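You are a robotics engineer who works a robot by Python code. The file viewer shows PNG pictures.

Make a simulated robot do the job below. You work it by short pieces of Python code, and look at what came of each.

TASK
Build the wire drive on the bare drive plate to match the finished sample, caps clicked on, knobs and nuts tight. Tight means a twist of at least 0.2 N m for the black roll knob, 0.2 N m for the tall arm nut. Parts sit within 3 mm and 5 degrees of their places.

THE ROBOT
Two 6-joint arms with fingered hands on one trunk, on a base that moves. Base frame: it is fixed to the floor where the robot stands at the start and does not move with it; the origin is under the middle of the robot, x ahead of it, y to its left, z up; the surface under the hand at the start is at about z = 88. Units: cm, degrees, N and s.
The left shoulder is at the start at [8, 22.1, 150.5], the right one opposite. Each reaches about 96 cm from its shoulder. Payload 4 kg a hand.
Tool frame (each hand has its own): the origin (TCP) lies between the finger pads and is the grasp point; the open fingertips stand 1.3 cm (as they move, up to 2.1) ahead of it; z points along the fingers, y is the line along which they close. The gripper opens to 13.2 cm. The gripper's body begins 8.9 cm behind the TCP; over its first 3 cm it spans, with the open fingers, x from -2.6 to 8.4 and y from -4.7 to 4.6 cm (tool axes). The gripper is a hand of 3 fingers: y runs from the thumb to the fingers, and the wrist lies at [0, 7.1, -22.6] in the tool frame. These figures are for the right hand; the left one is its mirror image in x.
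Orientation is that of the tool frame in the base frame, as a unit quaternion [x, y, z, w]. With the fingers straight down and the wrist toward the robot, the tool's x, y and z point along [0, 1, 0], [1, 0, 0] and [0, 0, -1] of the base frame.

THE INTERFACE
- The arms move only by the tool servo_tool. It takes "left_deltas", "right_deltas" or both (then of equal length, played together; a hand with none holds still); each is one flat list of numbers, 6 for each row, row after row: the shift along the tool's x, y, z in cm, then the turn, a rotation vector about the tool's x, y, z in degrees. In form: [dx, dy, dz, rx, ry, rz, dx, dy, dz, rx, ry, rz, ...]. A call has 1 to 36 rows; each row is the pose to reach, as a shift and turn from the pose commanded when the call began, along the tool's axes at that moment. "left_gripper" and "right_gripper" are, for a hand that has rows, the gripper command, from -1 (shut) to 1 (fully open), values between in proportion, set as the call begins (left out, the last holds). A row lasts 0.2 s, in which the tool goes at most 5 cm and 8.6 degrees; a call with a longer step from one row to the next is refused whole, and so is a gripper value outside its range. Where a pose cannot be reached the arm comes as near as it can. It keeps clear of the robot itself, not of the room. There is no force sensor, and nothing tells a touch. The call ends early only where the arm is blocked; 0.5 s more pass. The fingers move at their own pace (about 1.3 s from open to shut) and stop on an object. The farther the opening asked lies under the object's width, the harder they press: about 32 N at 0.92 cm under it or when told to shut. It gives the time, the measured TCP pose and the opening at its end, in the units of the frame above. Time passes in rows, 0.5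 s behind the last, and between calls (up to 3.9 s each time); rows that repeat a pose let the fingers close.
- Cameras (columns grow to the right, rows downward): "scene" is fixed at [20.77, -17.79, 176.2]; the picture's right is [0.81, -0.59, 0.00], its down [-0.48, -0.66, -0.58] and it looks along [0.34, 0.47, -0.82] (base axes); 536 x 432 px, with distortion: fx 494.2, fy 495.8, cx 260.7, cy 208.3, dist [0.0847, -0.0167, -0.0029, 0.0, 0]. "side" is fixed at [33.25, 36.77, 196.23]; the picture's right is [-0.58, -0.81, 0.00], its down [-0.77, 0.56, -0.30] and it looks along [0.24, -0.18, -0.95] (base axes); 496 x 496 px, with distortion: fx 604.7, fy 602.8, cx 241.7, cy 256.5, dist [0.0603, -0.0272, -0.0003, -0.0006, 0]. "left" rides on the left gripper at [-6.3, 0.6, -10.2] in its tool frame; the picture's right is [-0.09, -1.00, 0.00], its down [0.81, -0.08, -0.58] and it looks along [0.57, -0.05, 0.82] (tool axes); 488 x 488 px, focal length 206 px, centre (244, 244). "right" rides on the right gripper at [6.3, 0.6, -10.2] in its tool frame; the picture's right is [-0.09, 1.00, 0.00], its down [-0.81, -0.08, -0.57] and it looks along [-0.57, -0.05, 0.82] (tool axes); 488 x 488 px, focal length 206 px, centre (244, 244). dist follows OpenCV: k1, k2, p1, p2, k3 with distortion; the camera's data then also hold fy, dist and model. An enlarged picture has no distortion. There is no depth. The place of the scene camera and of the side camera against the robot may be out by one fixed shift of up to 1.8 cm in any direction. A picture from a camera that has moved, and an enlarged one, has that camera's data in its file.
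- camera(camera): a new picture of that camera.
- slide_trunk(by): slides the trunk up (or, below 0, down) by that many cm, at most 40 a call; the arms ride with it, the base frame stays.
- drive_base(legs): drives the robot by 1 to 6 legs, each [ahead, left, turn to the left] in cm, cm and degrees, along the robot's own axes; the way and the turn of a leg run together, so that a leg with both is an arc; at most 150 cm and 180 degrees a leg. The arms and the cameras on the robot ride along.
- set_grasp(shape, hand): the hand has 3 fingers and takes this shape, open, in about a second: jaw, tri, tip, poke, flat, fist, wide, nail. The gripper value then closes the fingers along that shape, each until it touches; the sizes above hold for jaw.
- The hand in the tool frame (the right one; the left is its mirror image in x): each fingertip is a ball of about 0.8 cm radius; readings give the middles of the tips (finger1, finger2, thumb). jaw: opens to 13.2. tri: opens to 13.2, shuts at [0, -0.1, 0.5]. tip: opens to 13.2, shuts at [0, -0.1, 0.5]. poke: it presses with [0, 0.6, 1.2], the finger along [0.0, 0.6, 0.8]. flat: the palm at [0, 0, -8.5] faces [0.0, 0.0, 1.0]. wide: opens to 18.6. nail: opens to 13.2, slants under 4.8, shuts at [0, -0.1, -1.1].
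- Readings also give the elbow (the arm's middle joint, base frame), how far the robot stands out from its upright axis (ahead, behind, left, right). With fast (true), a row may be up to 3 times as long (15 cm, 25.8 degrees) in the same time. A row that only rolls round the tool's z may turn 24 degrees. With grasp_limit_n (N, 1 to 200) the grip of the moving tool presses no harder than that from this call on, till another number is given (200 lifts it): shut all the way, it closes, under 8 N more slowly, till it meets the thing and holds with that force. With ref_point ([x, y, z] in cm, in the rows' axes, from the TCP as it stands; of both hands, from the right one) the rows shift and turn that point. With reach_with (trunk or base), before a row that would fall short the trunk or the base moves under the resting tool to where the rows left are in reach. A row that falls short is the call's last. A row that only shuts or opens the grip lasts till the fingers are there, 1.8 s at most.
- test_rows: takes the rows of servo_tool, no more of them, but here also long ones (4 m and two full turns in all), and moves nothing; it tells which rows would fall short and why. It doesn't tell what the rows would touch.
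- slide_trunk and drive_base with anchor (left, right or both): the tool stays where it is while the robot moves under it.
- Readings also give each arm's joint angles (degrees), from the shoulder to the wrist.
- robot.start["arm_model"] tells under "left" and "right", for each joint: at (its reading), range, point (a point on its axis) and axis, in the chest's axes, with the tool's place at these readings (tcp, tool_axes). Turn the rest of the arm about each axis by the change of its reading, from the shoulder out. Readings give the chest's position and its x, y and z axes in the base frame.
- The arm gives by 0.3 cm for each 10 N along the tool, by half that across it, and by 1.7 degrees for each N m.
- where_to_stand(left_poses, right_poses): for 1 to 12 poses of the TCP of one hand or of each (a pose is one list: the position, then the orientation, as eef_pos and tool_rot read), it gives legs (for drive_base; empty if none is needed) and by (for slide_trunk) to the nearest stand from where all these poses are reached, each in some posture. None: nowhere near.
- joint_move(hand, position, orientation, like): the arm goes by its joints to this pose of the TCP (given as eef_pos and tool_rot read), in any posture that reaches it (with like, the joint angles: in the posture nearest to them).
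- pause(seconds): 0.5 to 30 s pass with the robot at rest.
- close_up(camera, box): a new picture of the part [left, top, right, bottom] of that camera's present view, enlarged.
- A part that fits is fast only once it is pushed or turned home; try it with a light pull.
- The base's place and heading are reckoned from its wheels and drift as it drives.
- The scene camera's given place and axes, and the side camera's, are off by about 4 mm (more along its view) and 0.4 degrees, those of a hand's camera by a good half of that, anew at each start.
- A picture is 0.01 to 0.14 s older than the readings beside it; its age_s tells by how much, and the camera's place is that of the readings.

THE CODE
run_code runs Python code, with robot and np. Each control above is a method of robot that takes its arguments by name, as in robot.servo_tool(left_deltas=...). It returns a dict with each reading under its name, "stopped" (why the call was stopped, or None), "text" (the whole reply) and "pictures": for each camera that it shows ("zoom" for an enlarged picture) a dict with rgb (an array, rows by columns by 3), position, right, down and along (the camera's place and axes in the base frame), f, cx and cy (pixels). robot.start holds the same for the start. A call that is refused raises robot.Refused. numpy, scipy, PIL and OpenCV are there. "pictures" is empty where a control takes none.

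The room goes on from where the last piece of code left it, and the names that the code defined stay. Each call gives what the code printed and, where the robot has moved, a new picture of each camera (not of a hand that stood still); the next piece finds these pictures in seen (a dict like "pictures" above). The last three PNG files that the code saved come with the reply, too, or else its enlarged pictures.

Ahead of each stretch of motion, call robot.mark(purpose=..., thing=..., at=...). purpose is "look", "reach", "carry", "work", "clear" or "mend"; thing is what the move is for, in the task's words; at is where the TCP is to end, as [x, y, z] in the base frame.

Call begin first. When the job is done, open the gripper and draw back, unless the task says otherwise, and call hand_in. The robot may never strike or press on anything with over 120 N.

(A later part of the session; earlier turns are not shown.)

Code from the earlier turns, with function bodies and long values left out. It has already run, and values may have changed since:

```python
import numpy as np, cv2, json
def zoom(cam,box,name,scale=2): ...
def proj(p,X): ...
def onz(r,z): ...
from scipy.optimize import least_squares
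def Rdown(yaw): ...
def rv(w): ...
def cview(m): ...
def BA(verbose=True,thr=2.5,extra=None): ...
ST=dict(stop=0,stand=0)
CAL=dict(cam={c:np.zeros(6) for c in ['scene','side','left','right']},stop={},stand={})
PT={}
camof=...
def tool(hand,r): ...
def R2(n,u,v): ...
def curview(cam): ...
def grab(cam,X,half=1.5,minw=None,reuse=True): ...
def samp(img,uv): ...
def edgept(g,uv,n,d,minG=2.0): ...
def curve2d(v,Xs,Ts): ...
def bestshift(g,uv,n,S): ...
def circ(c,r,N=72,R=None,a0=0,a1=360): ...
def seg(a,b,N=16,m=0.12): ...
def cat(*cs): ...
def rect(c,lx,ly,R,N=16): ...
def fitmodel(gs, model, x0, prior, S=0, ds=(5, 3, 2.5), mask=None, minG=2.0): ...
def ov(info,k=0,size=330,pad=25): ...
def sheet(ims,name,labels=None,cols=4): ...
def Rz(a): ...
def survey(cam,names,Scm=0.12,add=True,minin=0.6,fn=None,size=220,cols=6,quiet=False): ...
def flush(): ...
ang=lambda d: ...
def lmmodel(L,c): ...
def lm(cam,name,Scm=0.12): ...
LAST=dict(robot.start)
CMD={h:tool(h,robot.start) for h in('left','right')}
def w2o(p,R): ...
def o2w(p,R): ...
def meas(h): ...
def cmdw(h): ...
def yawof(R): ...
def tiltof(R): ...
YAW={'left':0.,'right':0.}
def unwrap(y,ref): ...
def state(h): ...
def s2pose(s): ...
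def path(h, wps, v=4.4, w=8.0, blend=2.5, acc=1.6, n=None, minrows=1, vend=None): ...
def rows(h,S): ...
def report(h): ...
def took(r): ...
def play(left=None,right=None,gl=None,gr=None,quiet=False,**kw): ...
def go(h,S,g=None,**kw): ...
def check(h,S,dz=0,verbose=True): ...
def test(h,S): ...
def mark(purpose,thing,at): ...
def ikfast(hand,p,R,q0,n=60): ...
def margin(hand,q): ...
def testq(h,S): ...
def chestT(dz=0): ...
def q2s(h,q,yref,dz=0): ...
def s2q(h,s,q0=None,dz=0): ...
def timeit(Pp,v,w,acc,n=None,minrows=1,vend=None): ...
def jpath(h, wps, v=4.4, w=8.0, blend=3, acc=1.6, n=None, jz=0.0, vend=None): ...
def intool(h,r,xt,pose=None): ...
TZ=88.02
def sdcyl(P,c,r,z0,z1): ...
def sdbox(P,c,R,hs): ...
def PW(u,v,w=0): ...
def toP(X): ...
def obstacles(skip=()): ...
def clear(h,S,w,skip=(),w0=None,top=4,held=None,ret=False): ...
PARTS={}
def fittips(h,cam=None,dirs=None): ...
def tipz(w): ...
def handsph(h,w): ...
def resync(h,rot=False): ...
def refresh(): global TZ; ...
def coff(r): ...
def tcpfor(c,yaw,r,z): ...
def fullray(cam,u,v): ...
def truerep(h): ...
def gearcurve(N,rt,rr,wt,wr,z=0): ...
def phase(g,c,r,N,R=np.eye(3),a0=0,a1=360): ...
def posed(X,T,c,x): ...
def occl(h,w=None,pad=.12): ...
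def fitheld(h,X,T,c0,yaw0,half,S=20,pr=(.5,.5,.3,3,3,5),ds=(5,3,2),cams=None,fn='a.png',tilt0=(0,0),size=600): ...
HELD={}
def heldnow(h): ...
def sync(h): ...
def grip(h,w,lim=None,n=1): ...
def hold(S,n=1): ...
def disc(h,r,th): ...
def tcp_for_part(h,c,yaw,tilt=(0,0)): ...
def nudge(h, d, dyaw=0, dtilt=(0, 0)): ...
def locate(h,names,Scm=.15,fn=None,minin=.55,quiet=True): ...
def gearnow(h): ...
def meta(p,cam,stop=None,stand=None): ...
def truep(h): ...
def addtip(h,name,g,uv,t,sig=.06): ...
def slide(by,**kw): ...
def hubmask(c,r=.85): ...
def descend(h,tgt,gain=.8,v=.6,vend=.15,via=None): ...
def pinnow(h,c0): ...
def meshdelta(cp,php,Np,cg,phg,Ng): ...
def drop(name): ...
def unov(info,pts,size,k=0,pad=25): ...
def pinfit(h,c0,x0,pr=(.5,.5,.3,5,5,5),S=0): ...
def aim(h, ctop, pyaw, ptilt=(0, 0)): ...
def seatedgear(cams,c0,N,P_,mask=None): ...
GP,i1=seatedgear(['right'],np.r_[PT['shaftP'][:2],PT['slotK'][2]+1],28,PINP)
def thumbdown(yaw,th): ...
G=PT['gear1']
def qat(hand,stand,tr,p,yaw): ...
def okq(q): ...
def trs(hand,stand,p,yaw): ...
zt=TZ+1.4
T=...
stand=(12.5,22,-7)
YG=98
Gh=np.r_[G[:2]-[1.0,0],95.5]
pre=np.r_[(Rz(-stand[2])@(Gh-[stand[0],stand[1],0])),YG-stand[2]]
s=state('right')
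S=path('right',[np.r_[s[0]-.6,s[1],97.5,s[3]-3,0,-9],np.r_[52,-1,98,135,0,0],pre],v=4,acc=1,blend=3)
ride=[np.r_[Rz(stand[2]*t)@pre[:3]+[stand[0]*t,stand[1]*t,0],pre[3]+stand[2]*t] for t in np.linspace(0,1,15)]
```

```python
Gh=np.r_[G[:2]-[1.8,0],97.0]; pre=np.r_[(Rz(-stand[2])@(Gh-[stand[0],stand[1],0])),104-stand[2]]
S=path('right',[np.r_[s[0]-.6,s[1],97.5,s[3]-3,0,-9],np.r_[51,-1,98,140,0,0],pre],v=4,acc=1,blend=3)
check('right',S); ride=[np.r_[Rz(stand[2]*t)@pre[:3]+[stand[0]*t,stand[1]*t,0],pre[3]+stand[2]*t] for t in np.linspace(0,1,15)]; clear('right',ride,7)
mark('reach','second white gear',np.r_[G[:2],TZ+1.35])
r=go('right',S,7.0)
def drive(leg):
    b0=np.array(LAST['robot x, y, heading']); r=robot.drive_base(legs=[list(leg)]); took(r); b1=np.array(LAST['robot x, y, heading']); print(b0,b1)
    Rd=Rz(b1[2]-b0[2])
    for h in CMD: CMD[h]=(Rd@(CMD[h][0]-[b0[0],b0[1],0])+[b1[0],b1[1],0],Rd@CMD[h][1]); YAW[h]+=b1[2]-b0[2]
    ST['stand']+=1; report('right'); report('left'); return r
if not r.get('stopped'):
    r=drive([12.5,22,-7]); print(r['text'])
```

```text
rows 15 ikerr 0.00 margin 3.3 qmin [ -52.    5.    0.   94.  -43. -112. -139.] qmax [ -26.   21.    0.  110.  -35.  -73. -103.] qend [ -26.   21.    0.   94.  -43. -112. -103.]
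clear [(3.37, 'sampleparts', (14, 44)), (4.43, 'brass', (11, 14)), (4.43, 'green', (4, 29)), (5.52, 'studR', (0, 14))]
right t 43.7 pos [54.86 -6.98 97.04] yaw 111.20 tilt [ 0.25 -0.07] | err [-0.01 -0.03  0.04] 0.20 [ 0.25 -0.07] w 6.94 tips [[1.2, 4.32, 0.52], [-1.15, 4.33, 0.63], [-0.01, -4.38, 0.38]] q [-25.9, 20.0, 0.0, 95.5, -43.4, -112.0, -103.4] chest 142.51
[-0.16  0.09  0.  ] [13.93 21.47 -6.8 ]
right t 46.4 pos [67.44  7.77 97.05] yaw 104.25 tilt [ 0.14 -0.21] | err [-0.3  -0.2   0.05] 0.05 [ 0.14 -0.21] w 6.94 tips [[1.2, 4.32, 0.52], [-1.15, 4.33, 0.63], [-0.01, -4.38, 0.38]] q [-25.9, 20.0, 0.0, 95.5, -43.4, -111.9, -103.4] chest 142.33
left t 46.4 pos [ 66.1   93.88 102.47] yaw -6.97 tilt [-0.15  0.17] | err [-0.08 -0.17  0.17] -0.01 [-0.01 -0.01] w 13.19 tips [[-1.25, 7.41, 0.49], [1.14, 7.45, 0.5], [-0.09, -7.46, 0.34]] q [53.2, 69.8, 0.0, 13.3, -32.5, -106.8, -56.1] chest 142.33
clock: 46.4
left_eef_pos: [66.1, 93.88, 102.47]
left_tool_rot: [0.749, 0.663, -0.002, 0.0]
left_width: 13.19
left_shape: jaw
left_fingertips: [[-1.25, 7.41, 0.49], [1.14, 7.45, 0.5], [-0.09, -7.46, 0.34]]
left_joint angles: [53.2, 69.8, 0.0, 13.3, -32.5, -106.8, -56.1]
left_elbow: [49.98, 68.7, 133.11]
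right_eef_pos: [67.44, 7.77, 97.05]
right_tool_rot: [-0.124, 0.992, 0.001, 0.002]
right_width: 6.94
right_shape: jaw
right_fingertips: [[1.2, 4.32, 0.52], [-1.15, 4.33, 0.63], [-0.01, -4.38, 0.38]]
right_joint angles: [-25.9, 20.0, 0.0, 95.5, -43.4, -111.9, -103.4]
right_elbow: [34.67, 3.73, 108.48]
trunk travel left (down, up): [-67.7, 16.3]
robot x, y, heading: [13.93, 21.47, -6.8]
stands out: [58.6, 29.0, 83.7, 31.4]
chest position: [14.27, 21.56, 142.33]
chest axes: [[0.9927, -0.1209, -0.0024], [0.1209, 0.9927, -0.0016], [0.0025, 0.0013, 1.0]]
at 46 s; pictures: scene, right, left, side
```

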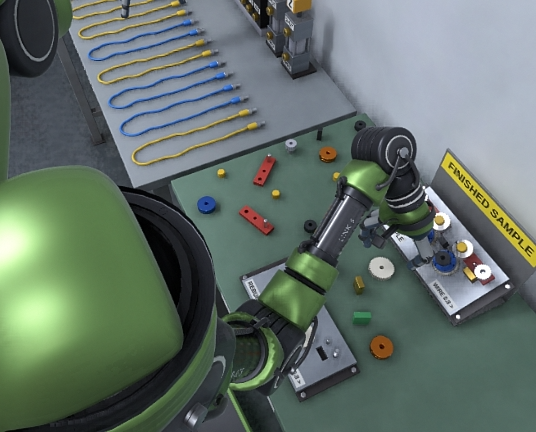

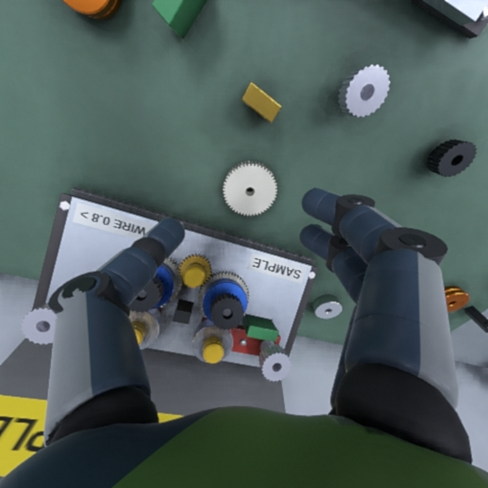

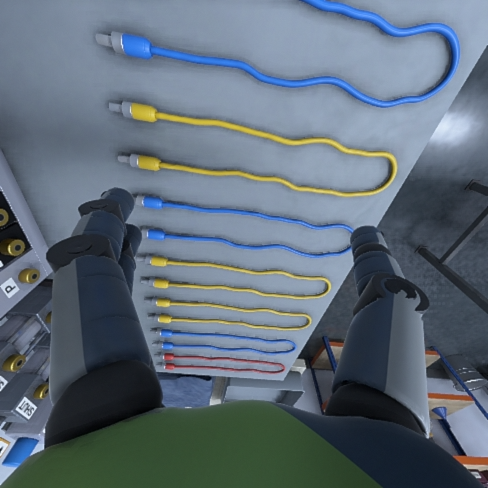

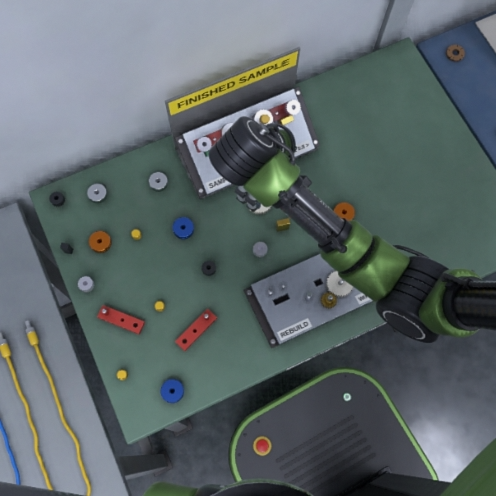

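```python
m=curview('right'); man={'gear1':(249,191),'brass':(261.5,103),'nut1':(367,91),'knob1':(457,160),'roller1':(329,309)}
def f(x):
    CAL['stand'][1]=np.array([x[0],x[1],0,0,0,x[2]]); v=cview(m); return np.concatenate([proj(v,PT[n])[0]-uv for n,uv in man.items()]+[[x[2]*100]])
s_=least_squares(f,[0,0,0]); print(s_.x,s_.fun.round(1)); f(s_.x)
locate('right',['gear1','brass','nut1','knob1','roller1'],Scm=.3,fn='b.png',quiet=False); BA()
```

```text
[-0.10548102  0.01343598 -0.00230412] [ 0.7  0.2 -0.4 -0.5 -0.1  0.3  0.3 -0.4 -0.4  1.7 -0.2]
right gear1 [0.047 0.047 0.428] inl 1.00 
right brass [   0.049    0.054    2.397    1.085 -113.32 ] inl 0.86 
right nut1 [0.05  0.056 0.435] inl 1.00 
right knob1 [0.049 0.031 0.428] inl 1.00 
right roller1 [0.04  0.027 0.51  0.427 0.092] inl 0.88 
seen ['gear1', 'brass', 'nut1', 'knob1', 'roller1'] bad []
true [67.286  7.628 97.072] yaw 104.17 tilt [ 0.22 -0.17] true-cmd [-0.283 -0.255  0.074] TZ 87.973
scene [-1.215 -0.863  0.227] [ 0.251 -0.163 -0.153] sd [0.095 0.091 0.084] [0.047 0.054 0.044]
side [-0.847  0.665 -0.969] [0.104 0.088 0.104] sd [0.161 0.167 0.109] [0.083 0.08  0.047]
left [-0.135  0.072 -0.074] [-0.004 -0.137 -0.122] sd [0.148 0.157 0.163] [0.193 0.173 0.181]
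right [0.141 0.106 0.07 ] [ 0.137 -0.056 -0.147] sd [0.024 0.033 0.059] [0.049 0.047 0.05 ]
('right', 19) [-0.078  0.018 -0.024] [-0.011  0.028  0.02 ]
('right', 20) [ 0.021  0.021 -0.043] [ 0.01   0.001 -0.041]
('right', 22) [-0.001 -0.    -0.001] [ 0.021 -0.001 -0.   ]
stand 1 [-0.153 -0.051 -0.   ] [ 0.011 -0.    -0.106]
rms 0.29 n 207
at 46 s; pictures: b.png
```

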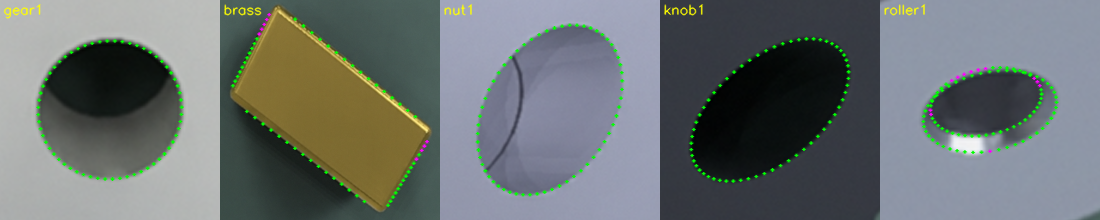

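```python
def resync(h,gain=1.0,yaw=False):
    p,R=truep(h); pc,Rc=cmdw(h)
    if yaw: Rc=Rz(unwrap(yawof(R),yawof(Rc))-yawof(Rc))@Rc
    CMD[h]=w2o(pc+gain*(p-pc),Rc)
resync('right'); CMD['left']=(tool('left',LAST)[0],CMD['left'][1])
G=PT['gear1']; YG=93
tg=np.r_[G[:2]-.3*Rdown(YG)[:2,1],TZ+3.1,YG,thumbdown(YG,1.5)]
S=hold(path('right',[np.r_[tg[:2],TZ+5,96,tg[4:]],tg],v=2,acc=.8,vend=.3)); check('right',S); clear('right',S,7.0)
r=go('right',S)
locate('right',['gear1','brass','nut1','knob1','roller1'],Scm=.2)
```

```text
rows 8 ikerr 0.01 margin 3.2 qmin [ -26.   21.    0.   83.  -43. -112. -102.] qmax [ -25.   22.    0.   93.  -40. -111.  -87.] qend [ -25.   22.    0.   83.  -40. -111.  -87.]
clear [(1.42, 'sampleparts', (3, 37)), (1.63, 'gear1', (6, 29)), (1.72, 'table', (6, 44)), (2.57, 'sampleplate', (6, 42))]
right t 48.2 pos [67.93  8.2  91.17] yaw 93.33 tilt [1.62 0.04] | err [0.01 0.08 0.1 ] 0.33 [ 0.12 -0.03] w 6.94 tips [[1.2, 4.32, 0.52], [-1.15, 4.33, 0.63], [-0.01, -4.38, 0.38]] q [-25.3, 20.8, 0.0, 84.4, -39.9, -110.9, -87.9] chest 142.51
seen ['gear1', 'brass', 'nut1'] bad []
true [67.946  8.141 91.187] yaw 93.34 tilt [1.64 0.04] true-cmd [0.049 0.045 0.115] TZ 87.973
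at 48 s; pictures: scene, right, side, 319_zoom.png, 320_zoom.png, 321_zoom.png
```

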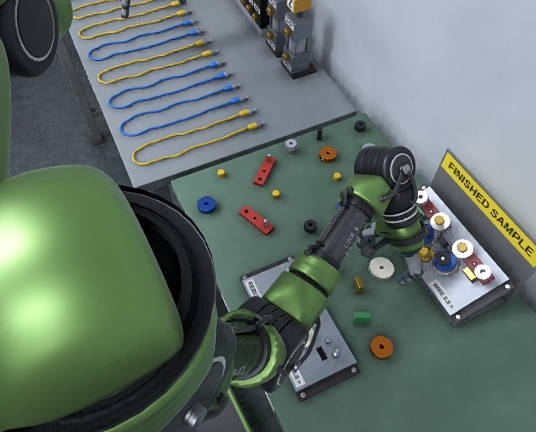

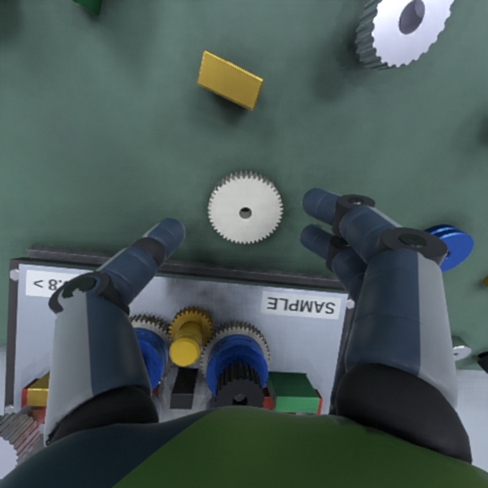

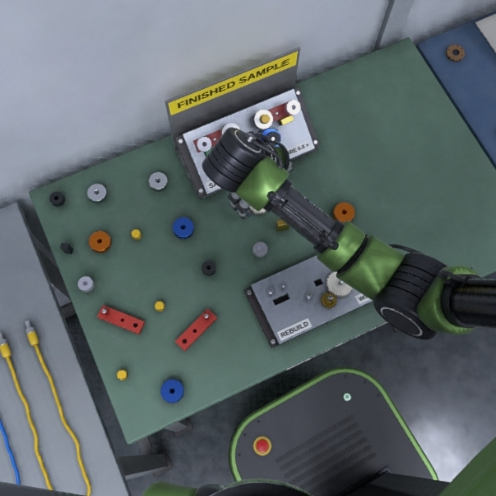

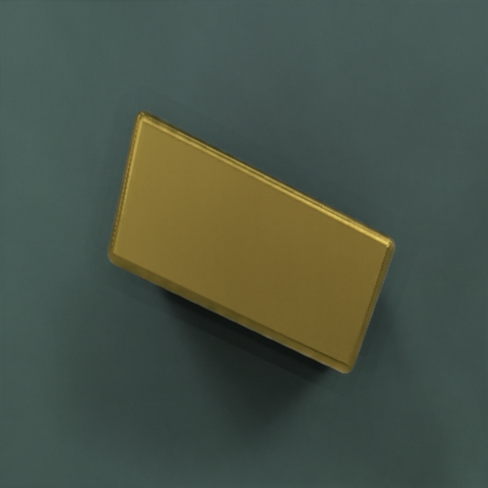

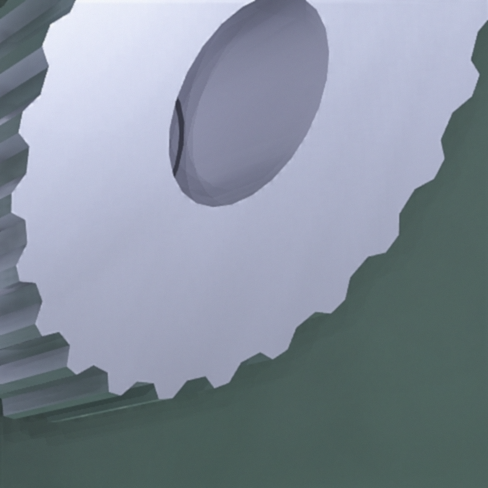

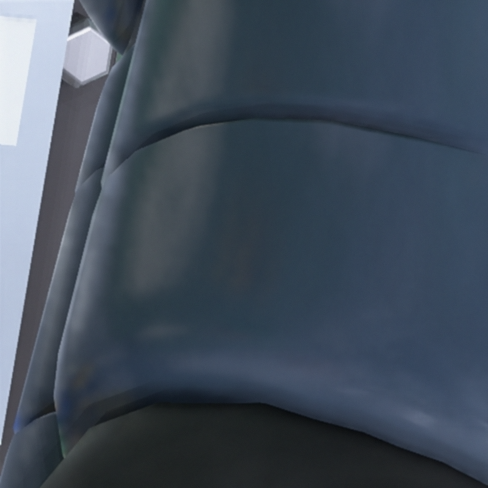

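```python
tg=np.r_[G[:2]-.3*Rdown(YG)[:2,1],TZ+1.24,YG]
S=descend('right',tg); r=go('right',S,5.9,grasp_limit_n=200)
r=grip('right',0,13,n=8)
locate('right',['brass','nut1'],Scm=.2)
HELD['right']=(np.array([0,.35,.35]),np.eye(3)); c,t,y,i=gearnow('right')
def tipsrel(h,c,t,zb):
    p,R=truep(h); Rp=rv(np.radians(np.r_[t,0]))
    print('tips r,z over bottom',[(round(float(np.hypot(*q[:2])),2),round(float(q[2]+zb),2)) for q in [Rp.T@(p+R@np.array(a)-c) for a in LAST[h+'_fingertips']]])
tipsrel('right',c,t,1)
```

```text
right t 49.6 pos [67.9   8.13 89.47] yaw 93.34 tilt [1.27 0.04] | err [0.01 0.05 0.35] 0.34 [-0.23 -0.04] w 5.86 tips [[1.2, 3.7, 0.54], [-1.23, 3.66, 0.52], [-0.01, -3.94, 0.38]] q [-25.5, 20.7, 0.0, 81.5, -39.6, -108.7, -85.8] chest 142.46
right t 52.8 pos [67.98  8.15 89.51] yaw 93.34 tilt [ 1.16 -0.08] | err [0.09 0.07 0.39] 0.34 [-0.34 -0.16] w 4.07 tips [[1.27, 2.2, 0.49], [-1.16, 2.09, 0.49], [0.03, -3.48, 0.27]] q [-25.5, 20.7, 0.0, 81.4, -39.8, -108.6, -85.8] chest 142.45
seen ['brass'] bad []
true [68.028  8.132 89.492] yaw 93.35 tilt [ 1.15 -0.11] true-cmd [0.135 0.032 0.371] TZ 87.974
part [67.948  8.432 89.046] tilt [-1.71 -1.14] yaw 3.35 inl 0.09 med 0.66 in tool [0.064 0.296 0.452]
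tips r,z over bottom [(2.25, 1.08), (2.17, 1.03), (3.78, 0.99)]
at 53 s; pictures: scene, right, side, a.png
```

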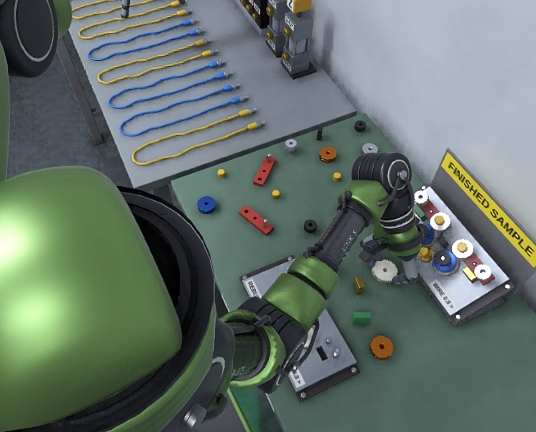

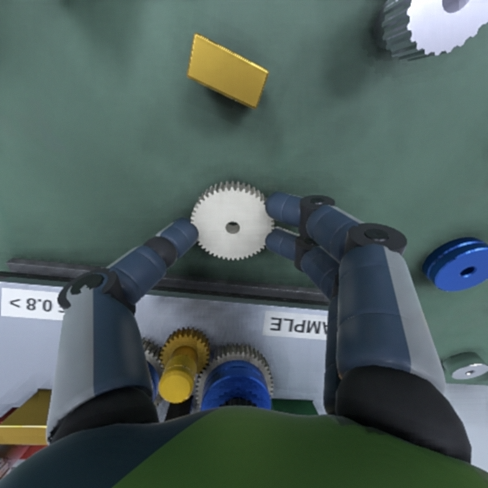

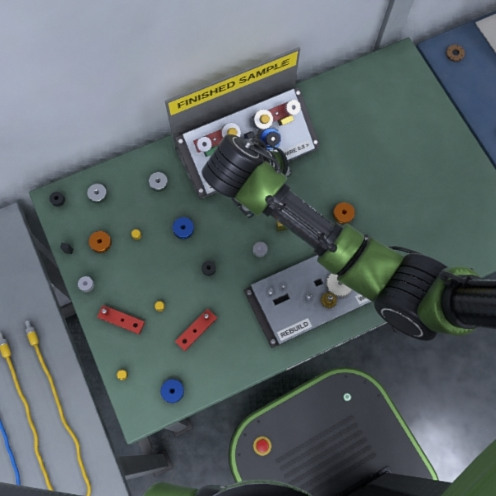

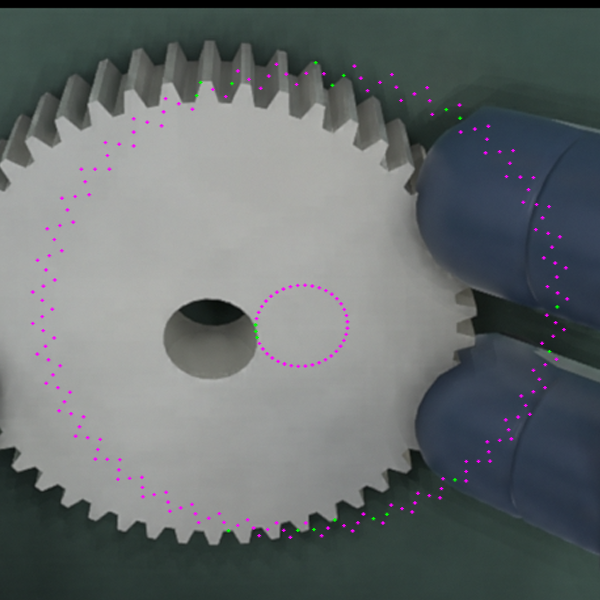

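```python
HELD['right']=(np.array([0,-.55,.45]),np.eye(3)); c,t,y,i=gearnow('right'); tipsrel('right',c,t,1)
zoom('right',[150,170,231,251],'g2'); zoom('scene',[345,235,435,307],'g3')
```

```text
part [68.027  7.583 89.095] tilt [0.05 0.32] yaw -2.91 inl 0.76 med 0.13 in tool [ 0.035 -0.555  0.386]
tips r,z over bottom [(3.02, 0.94), (2.9, 0.96), (2.93, 1.06)]
at 53 s; pictures: a.png, g2.png, g3.png
```

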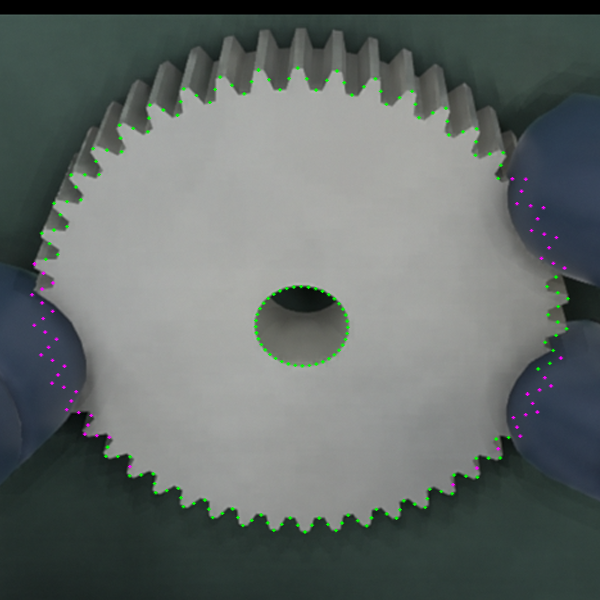

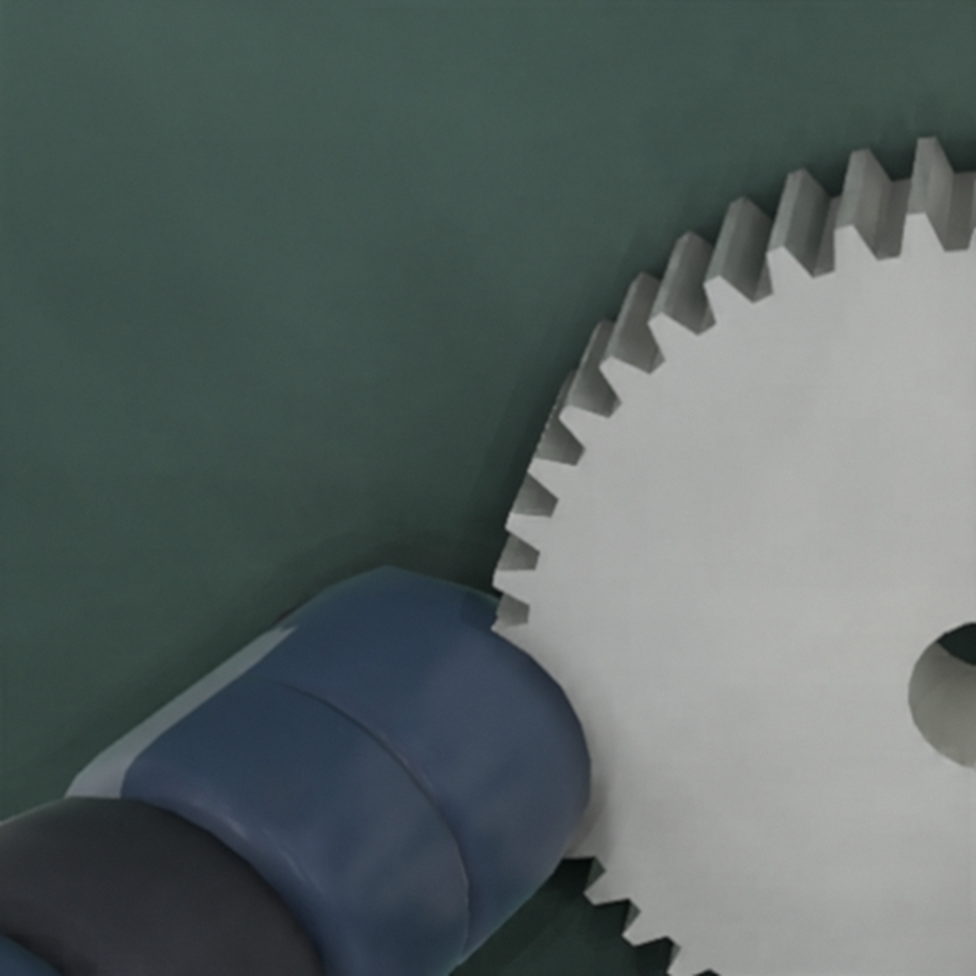

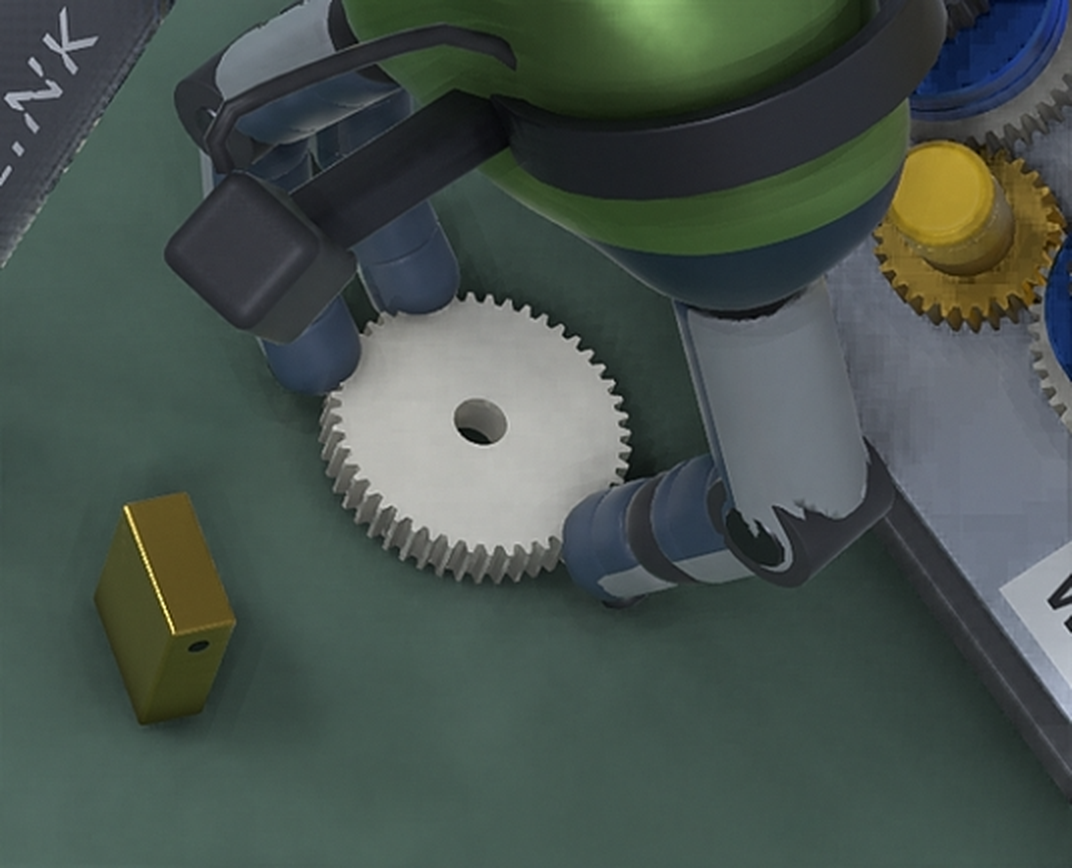

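```python
drop('gear1'); s=state('right'); t1=s+[-.6,0,2.4,0,0,0]
mark('carry','second white gear',PW(-3.3,-.8,1.4))
r=go('right',hold(path('right',[t1],v=1.2,acc=.5,vend=.5)))
locate('right',['brass','nut1','knob1','blue1'],Scm=.2)
ft_=np.array(LAST['right_fingertips']); HELD['right']=(np.array([0.05,ft_[2,1]+2.93,.42]),np.eye(3)); c,t,y,i=gearnow('right'); tipsrel('right',c,t,1)
```

```text
right t 54.0 pos [67.19  8.18 91.34] yaw 93.45 tilt [1.73 0.17] | err [-0.11  0.08 -0.18] 0.45 [0.23 0.09] w 4.04 tips [[1.27, 2.2, 0.49], [-1.16, 2.09, 0.49], [0.03, -3.48, 0.27]] q [-25.5, 19.9, 0.0, 86.2, -40.1, -111.6, -88.4] chest 142.56
seen ['brass', 'nut1', 'blue1'] bad []
true [67.318  8.084 91.388] yaw 93.35 tilt [1.71 0.06] true-cmd [-0.006  0.005 -0.136] TZ 87.974
part [67.317  7.562 90.972] tilt [0.71 0.91] yaw -3.00 inl 0.76 med 0.13 in tool [ 0.032 -0.533  0.4  ]
tips r,z over bottom [(3.0, 0.94), (2.88, 0.97), (2.95, 1.08)]
at 54 s; pictures: scene, right, side, a.png
```

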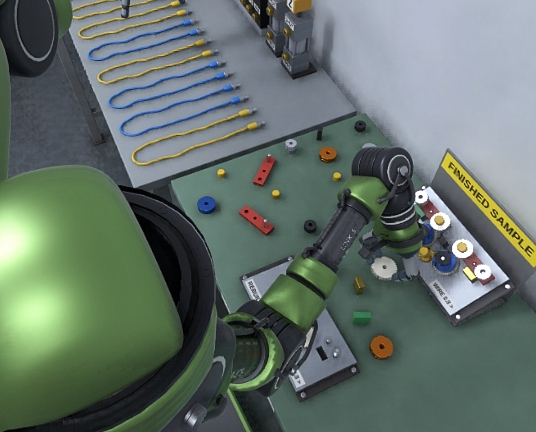

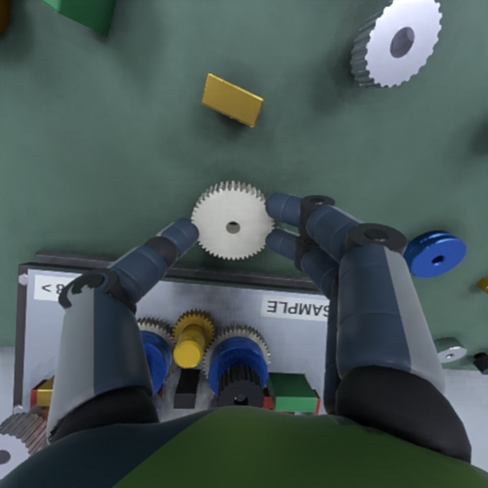

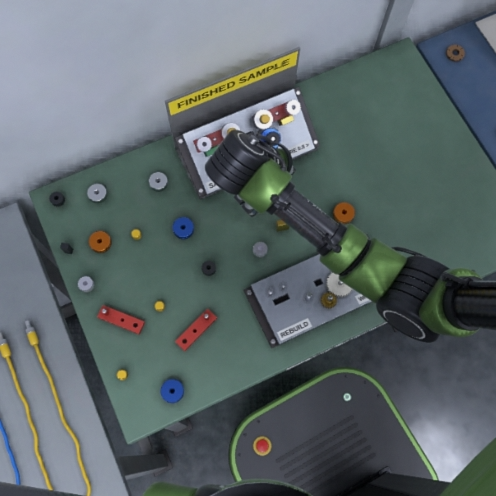

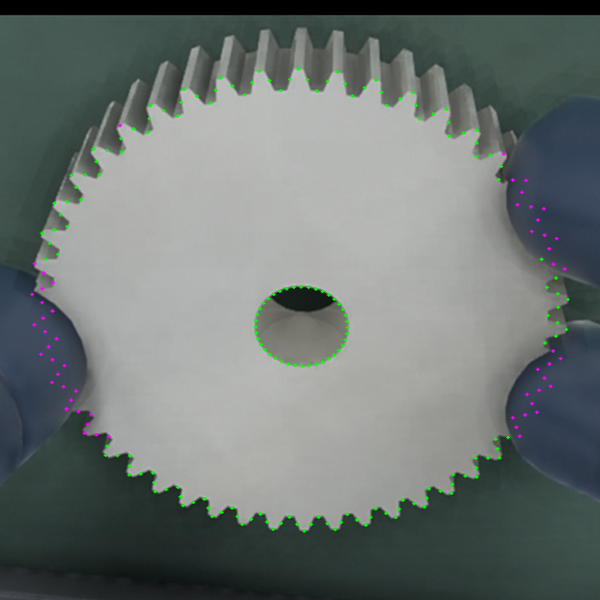

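```python
def aim2(h,ctop,dyaw,err=(0,0,.07),ptilt=(0,0)):
    # like aim, for a long move: the part is turned by dyaw; err is the expected true-minus-commanded offset there
    c,t,y=heldnow(h); a,B=HELD[h]; Rt=rv(np.radians(np.r_[ptilt,0]))@Rz(y+dyaw)@B.T
    return np.r_[np.asarray(ctop)-Rt@a-err,unwrap(yawof(Rt),state(h)[3]+dyaw),tiltof(Rt)]
tg=aim2('right',PT['shaftL']+[0,0,1.4],65); s=state('right'); print(tg)
S=hold(path('right',[np.r_[65.5,8.5,95.3,112,s[4:]],np.r_[tg[0]+1.5,tg[1],97.4,tg[3]-3,tg[4:]],tg],v=4,acc=1,vend=.3,blend=3))
check('right',S); clear('right',S[1:],4.1,held=disc('right',2.5,1)); clear('right',[tg-[0,0,4.3,0,0,0]],5.4)
r=go('right',S)
PLR=['slotG','slotK','slotB','shaftL','shaftR','shaftP','studL','studR','pinL','pinR','green','brass','orange1','nut1','knob1','arm1pin','arm1h1']
locate('right',PLR,Scm=.2,fn='b.png'); c,t,y,i=gearnow('right'); print('off',(c-PT['shaftL']).round(3)); tipsrel('right',c,t,1)
```

```text
[ 46.49389939  13.24628166  95.3414247  158.36313275   1.20104188   0.54916489]
rows 18 ikerr 0.00 margin 3.8 qmin [ -45.  -13.    0.   85.  -41. -111. -130.] qmax [-26.  20.   0. 131. -33. -95. -89.] qend [ -45.  -13.    0.  131.  -33.  -95. -129.]
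clear [(0.33, 'shaftL', (15, 69)), (1.84, 'shaftP', (15, 54)), (2.23, 'brass', (1, 54)), (2.36, 'sampleparts', (0, 35))]
clear [(0.15, 'plate', (0, 44)), (1.4, 'pinion', (0, 14)), (1.74, 'table', (0, 44)), (1.77, 'shaftL', (0, 44))]
right t 57.8 pos [46.41 13.34 95.31] yaw 158.27 tilt [1.76 0.49] | err [-0.09  0.09 -0.03] -0.10 [ 0.56 -0.06] w 4.02 tips [[1.27, 2.2, 0.49], [-1.16, 2.09, 0.49], [0.0, -3.36, 0.25]] q [-45.6, -13.6, 0.0, 132.0, -32.6, -94.6, -128.9] chest 142.49
seen ['slotK', 'slotB', 'shaftR', 'shaftP', 'studL', 'pinR', 'brass', 'knob1', 'arm1pin', 'arm1h1'] bad []
true [46.45  13.28  95.339] yaw 158.32 tilt [1.74 0.45] true-cmd [-0.043  0.047 -0.012] TZ 87.973
part [46.926 13.077 94.906] tilt [0.55 0.19] yaw 1.73 inl 0.75 med 0.19 in tool [ 0.024 -0.525  0.423]
off [-0.048  0.048  1.304]
tips r,z over bottom [(3.0, 0.94), (2.87, 0.98), (2.84, 1.14)]
at 58 s; pictures: scene, right, side, b.png, a.png
```

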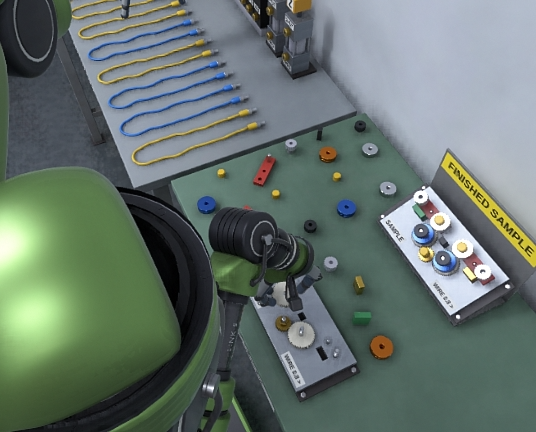

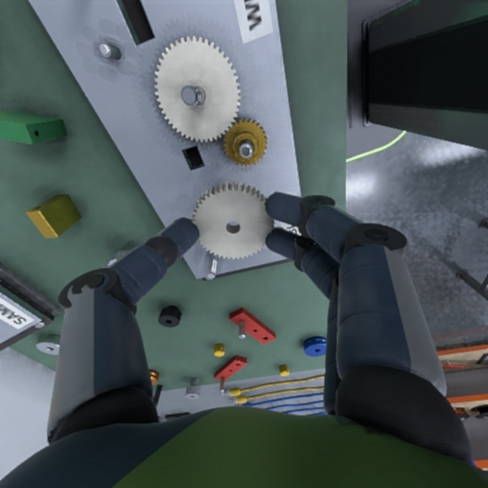

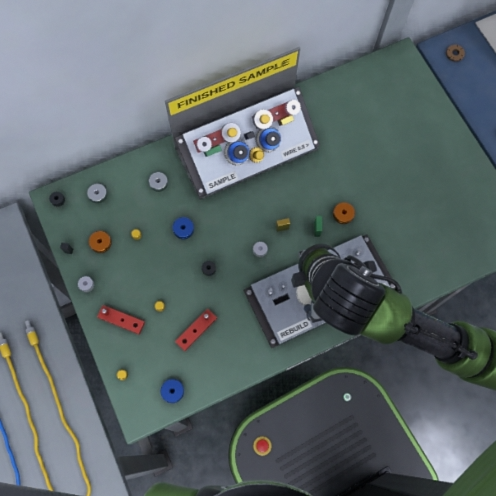

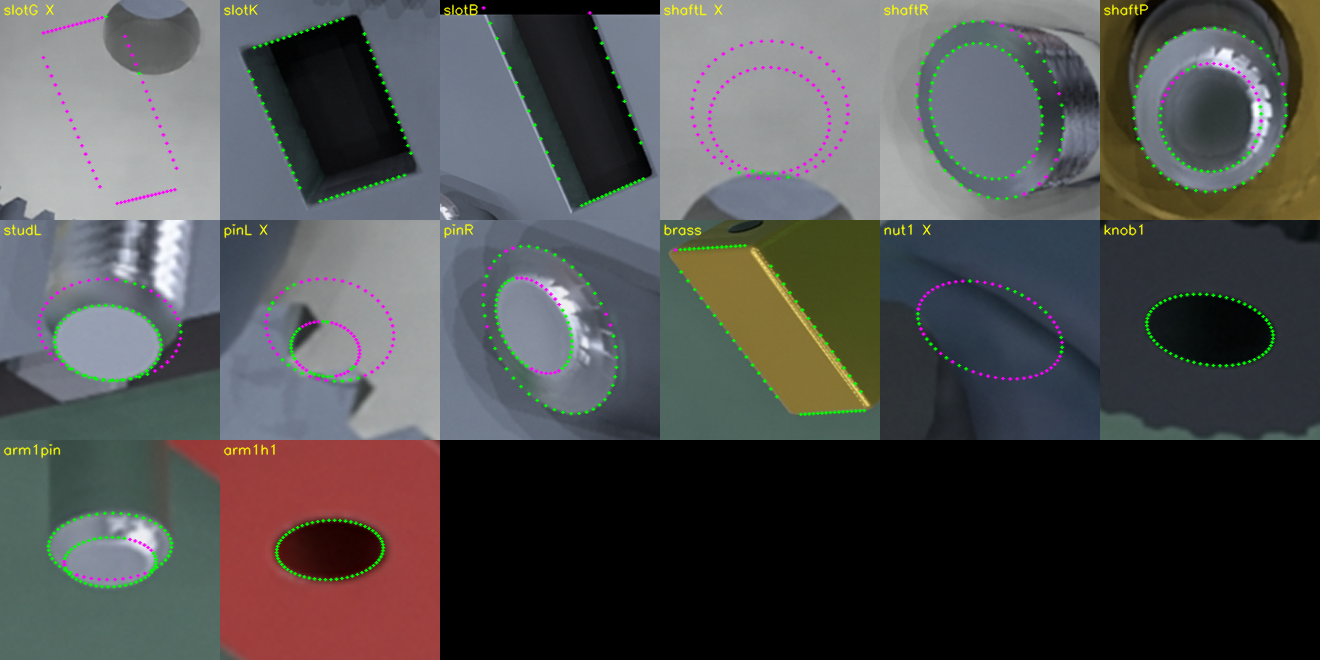

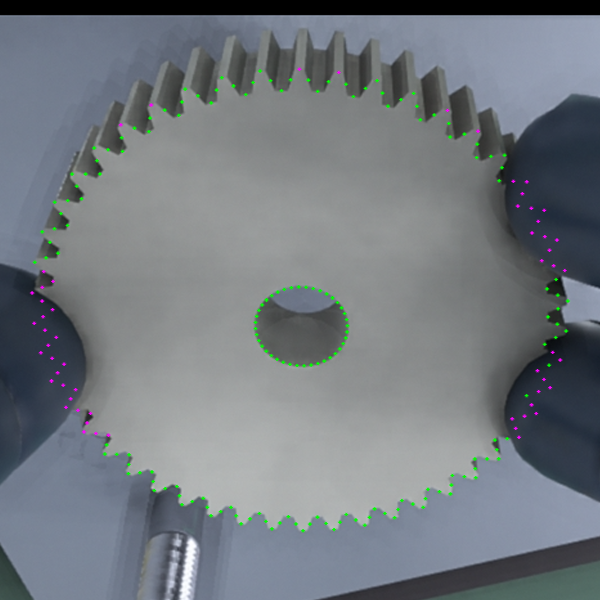

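```python
def vline(t1,z2,vs):
    # rows straight down from t1 to height z2 with the given steps first, then even steps, easing at the end
    z=t1[2]; out=[]
    for v in vs[:-1]:
        if z-v>z2: z-=v; out.append(z)
    while z-z2>1e-6:
        st=min(vs[-1],max(.12,(z-z2)*.55),z-z2); z-=st; out.append(z)
    return np.array([np.r_[t1[:2],a,t1[3:]] for a in out])
dy=meshdelta(PT['shaftL'],y,48,GP['c'],GP['ph'],28); print(dy)
d=PT['shaftL']-c; t1=nudge('right',[d[0],d[1],-.08]); t2=nudge('right',[d[0],d[1],PT['slotK'][2]+1.0-c[2]],dy)
S=np.vstack([[t1],vline(t1,t2[2],[.15,.2,.25,.35,.5,.6])]); f_=np.clip((t1[2]-S[:,2]-.9)/1.6,0,1)[:,None]; S[:,[0,1,3]]=t1[[0,1,3]]+f_*(t2-t1)[[0,1,3]]; print(S.round(2))
r=go('right',S)
locate('right',PLR,Scm=.2); c,t,y,i=gearnow('right'); print('off',(c-PT['shaftL']).round(3),toP(c))
```

```text
-2.3157967658869794
[[ 46.54  13.18  95.27 158.39   1.2    0.56]
 [ 46.54  13.18  95.12 158.39   1.2    0.56]
 [ 46.54  13.18  94.92 158.39   1.2    0.56]
 [ 46.54  13.18  94.67 158.39   1.2    0.56]
 [ 46.54  13.19  94.32 158.32   1.2    0.56]
 [ 46.54  13.19  93.82 157.59   1.2    0.56]
 [ 46.55  13.2   93.22 156.73   1.2    0.56]
 [ 46.55  13.2   92.62 156.08   1.2    0.56]
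 [ 46.55  13.2   92.02 156.08   1.2    0.56]
 [ 46.55  13.2   91.46 156.08   1.2    0.56]
 [ 46.55  13.2   91.21 156.08   1.2    0.56]
 [ 46.55  13.2   91.09 156.08   1.2    0.56]
 [ 46.55  13.2   91.01 156.08   1.2    0.56]]
right t 60.7 pos [46.65 13.27 91.12] yaw 156.33 tilt [1.44 0.53] | err [0.1  0.07 0.11] 0.25 [ 0.25 -0.03] w 4.03 tips [[1.27, 2.2, 0.49], [-1.16, 2.09, 0.49], [-0.03, -3.5, 0.32]] q [-45.7, -15.4, 0.0, 125.9, -33.2, -89.1, -123.2] chest 142.5
seen ['slotG', 'slotK', 'shaftL', 'shaftR', 'shaftP', 'studL', 'pinL', 'pinR', 'knob1', 'arm1pin', 'arm1h1'] bad []
true [46.562 13.236 91.026] yaw 156.40 tilt [1.58 0.55] true-cmd [0.026 0.044 0.022] TZ 87.980
part [47.112 13.238 90.384] tilt [2.99 1.4 ] yaw -2.93 inl 0.24 med 0.73 in tool [-0.209 -0.516  0.636]
off [ 0.14   0.211 -3.222] [-3.52712857 -0.73497141  0.81483563]
at 61 s; pictures: scene, right, side, a.png
```

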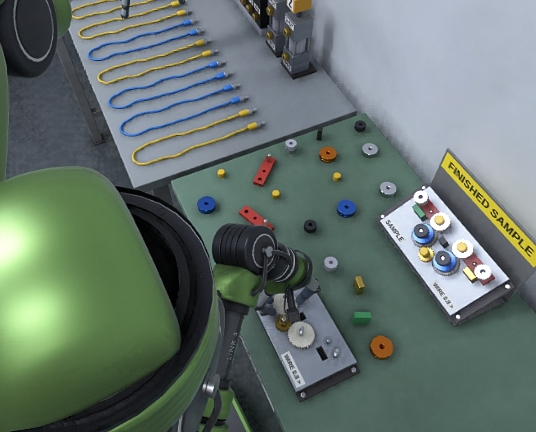

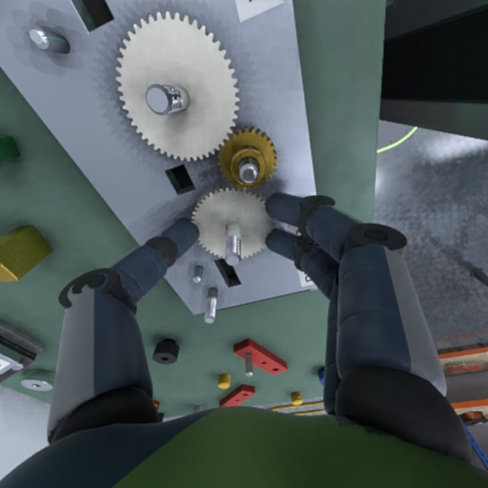

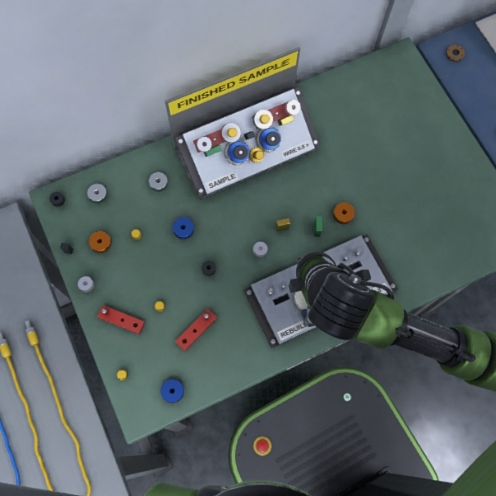

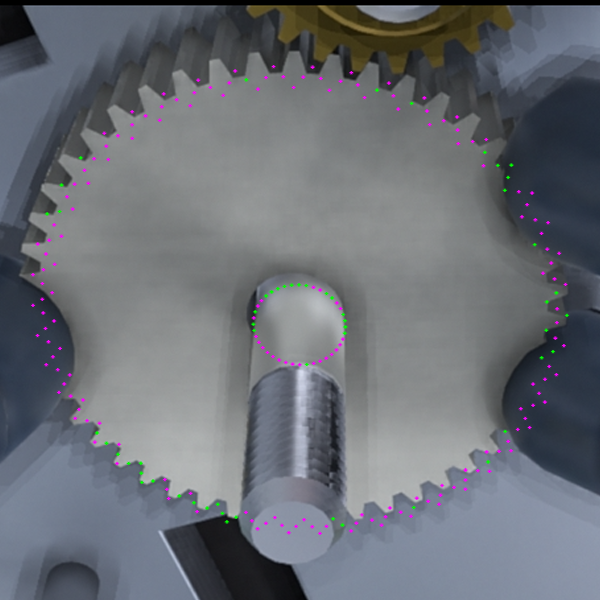

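```python
PARTS['gear1']=dict(c=np.r_[PT['shaftL'][:2],PT['slotK'][2]])
ims=[]
for n in('arm1','arm2'):
    c0=PT[n+'h2']; y0=ang(PT[n+'pin']-c0); gs=[grab(c_,c0+Rz(y0)@[2.8,0,0],4.6,reuse=False) for c_ in('side','scene')]
    x,info=fitmodel(gs[:1],lambda x:rect(c0+Rz(y0+x[4])@[x[0],x[1],0],x[2],x[3],Rz(y0+x[4])),[2.8,0,7.9,2.4,0],[1,1,1,1,2],4,(5,3,2)); print(n,y0,x.round(3),info['inl'],np.linalg.norm(PT[n+'h1']-c0),np.linalg.norm((PT[n+'pin']-c0)[:2])); ims.append(ov(info,0,500))
sheet(ims,'a.png')
b=LAST['robot x, y, heading']; stand=(b[0]-.15,b[1]-.05,b[2]-.1); zt=TZ+1.4
for h,n,p,y in [('left','arm1',[54.3,32.5,zt],100.5),('left','armL',PW(-6.2,3,1.4),79.2),('left','armLhi',PW(-6.2,3,6),79.2),('left','arm2',[63.8,42.5,zt],-147.7),('left','armR',PW(6.2,3,1.4),-100.8),('left','armRhi',PW(6.2,3,5),-100.8),('right','armR',PW(6.2,3,1.4),-100.8),('right','armRhi',PW(6.2,3,5),-100.8),('right','arm2',[63.8,42.5,zt],212.3),('left','arm2',[63.8,42.5,zt],32.3),('left','blk',[80.9,43.3,91.3],-44.3)]:
    print(h,n,trs(h,stand,p,y),[None if q is None else q[[3,5,6]].round(0).tolist() for q in(qat(h,stand,t,p,y) for t in(-8,0,7))])
```

```text
arm1 -79.49203345970942 [2.771 0.004 7.982 2.4   0.001] 0.8125 2.596392420732767 5.696063943623922
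arm2 32.24846521826532 [ 2.737 -0.003  7.881  2.413  0.1  ] 0.78125 2.591454302020005 5.690240213637858
left arm1 (-20, 8) [[121.0, -93.0, 114.0], [109.0, -83.0, 105.0], [95.0, -74.0, 98.0]]
left armL (-22, 8) [[114.0, -91.0, 122.0], [103.0, -80.0, 114.0], [90.0, -71.0, 107.0]]
left armLhi (-18, 8) [[120.0, -98.0, 127.0], [110.0, -86.0, 119.0], [99.0, -77.0, 112.0]]
left arm2 (-26, 8) [[114.0, -76.0, -142.0], [102.0, -64.0, -136.0], [89.0, -54.0, -130.0]]
left armR (6, 8) [[81.0, -133.0, -53.0], [68.0, -121.0, -45.0], [51.0, -108.0, -38.0]]
left armRhi None [[86.0, -137.0, -57.0], [75.0, -126.0, -48.0], [61.0, -115.0, -42.0]]
right armR (-14, 8) [[124.0, -102.0, 108.0], [111.0, -92.0, 99.0], [99.0, -83.0, 91.0]]
right armRhi (-10, 8) [[128.0, -107.0, 112.0], [117.0, -96.0, 103.0], [106.0, -87.0, 95.0]]
right arm2 (-14, 4) [[68.0, -58.0, -164.0], [52.0, -44.0, -160.0], [18.0, -23.0, -148.0]]
left arm2 None [[93.0, -139.0, 42.0], [80.0, -127.0, 35.0], [65.0, -115.0, 30.0]]
left blk (-2, -2) [[51.0, -121.0, -49.0], [23.0, -102.0, -39.0], None]
at 61 s; pictures: a.png
```

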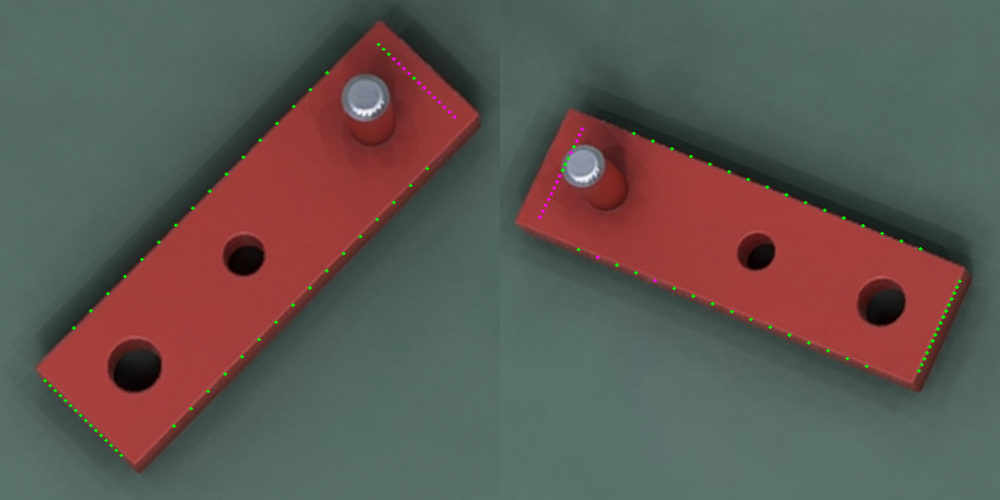

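```python
ims=[]
for n in('arm1','arm2'):
    c0=PT[n+'h2']; y0=ang(PT[n+'pin']-c0); g_=grab('side',c0+Rz(y0)@[2.8,0,0],4.6,reuse=False)
    x,info=fitmodel([g_],lambda x:rect(c0+Rz(y0+x[4])@[x[0],x[1],0],x[2],x[3],Rz(y0+x[4])),[2.93,0,8.27,2.4,0],[1,1,1,1,2],0,(4,3,2)); print(n,y0,x.round(3),info['inl'])
HELD.pop('right',None); s=state('right')
mark('clear','second white gear',s[:3]+[0,0,16])
r=go('right',[s+[0,0,.1,0,0,0],s+[0,0,.2,0,0,0]],5.5,grasp_limit_n=200)
r=slide(16)
```

```text
arm1 -79.49203345970942 [2.94  0.003 8.319 2.4   0.022] 1.0
arm2 32.24846521826532 [ 2.945 -0.003  8.296  2.415  0.092] 1.0
right t 61.6 pos [46.57 13.17 91.16] yaw 156.34 tilt [1.56 0.6 ] | err [ 0.04 -0.02 -0.05] 0.25 [0.34 0.04] w 5.61 tips [[1.21, 3.22, 0.51], [-1.25, 3.26, 0.61], [-0.02, -4.12, 0.44]] q [-45.6, -15.4, 0.0, 126.1, -33.1, -89.1, -123.3] chest 142.49
chest dz 15.94
right t 64.0 pos [ 46.52  13.36 107.1 ] yaw 156.34 tilt [1.56 0.6 ] | err [-0.05  0.15 -0.11] 0.25 [0.34 0.04] w 5.47 tips [[1.21, 3.57, 0.46], [-1.19, 3.4, 0.46], [-0.02, -3.75, 0.39]] q [-45.7, -15.4, 0.0, 126.0, -33.2, -89.1, -123.3] chest 158.43
left t 64.0 pos [ 65.96  93.74 118.4 ] yaw -7.15 tilt [-0.13  0.18] | err [-0.13 -0.04 -0.11] -0.09 [-0.01 -0.01] w 13.19 tips [[-1.25, 7.41, 0.49], [1.14, 7.45, 0.5], [-0.09, -7.46, 0.34]] q [53.2, 69.8, 0.0, 13.1, -32.5, -106.7, -56.1] chest 158.43
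at 64 s; pictures: scene, right, left, side, 379_zoom.png, 380_zoom.png
```

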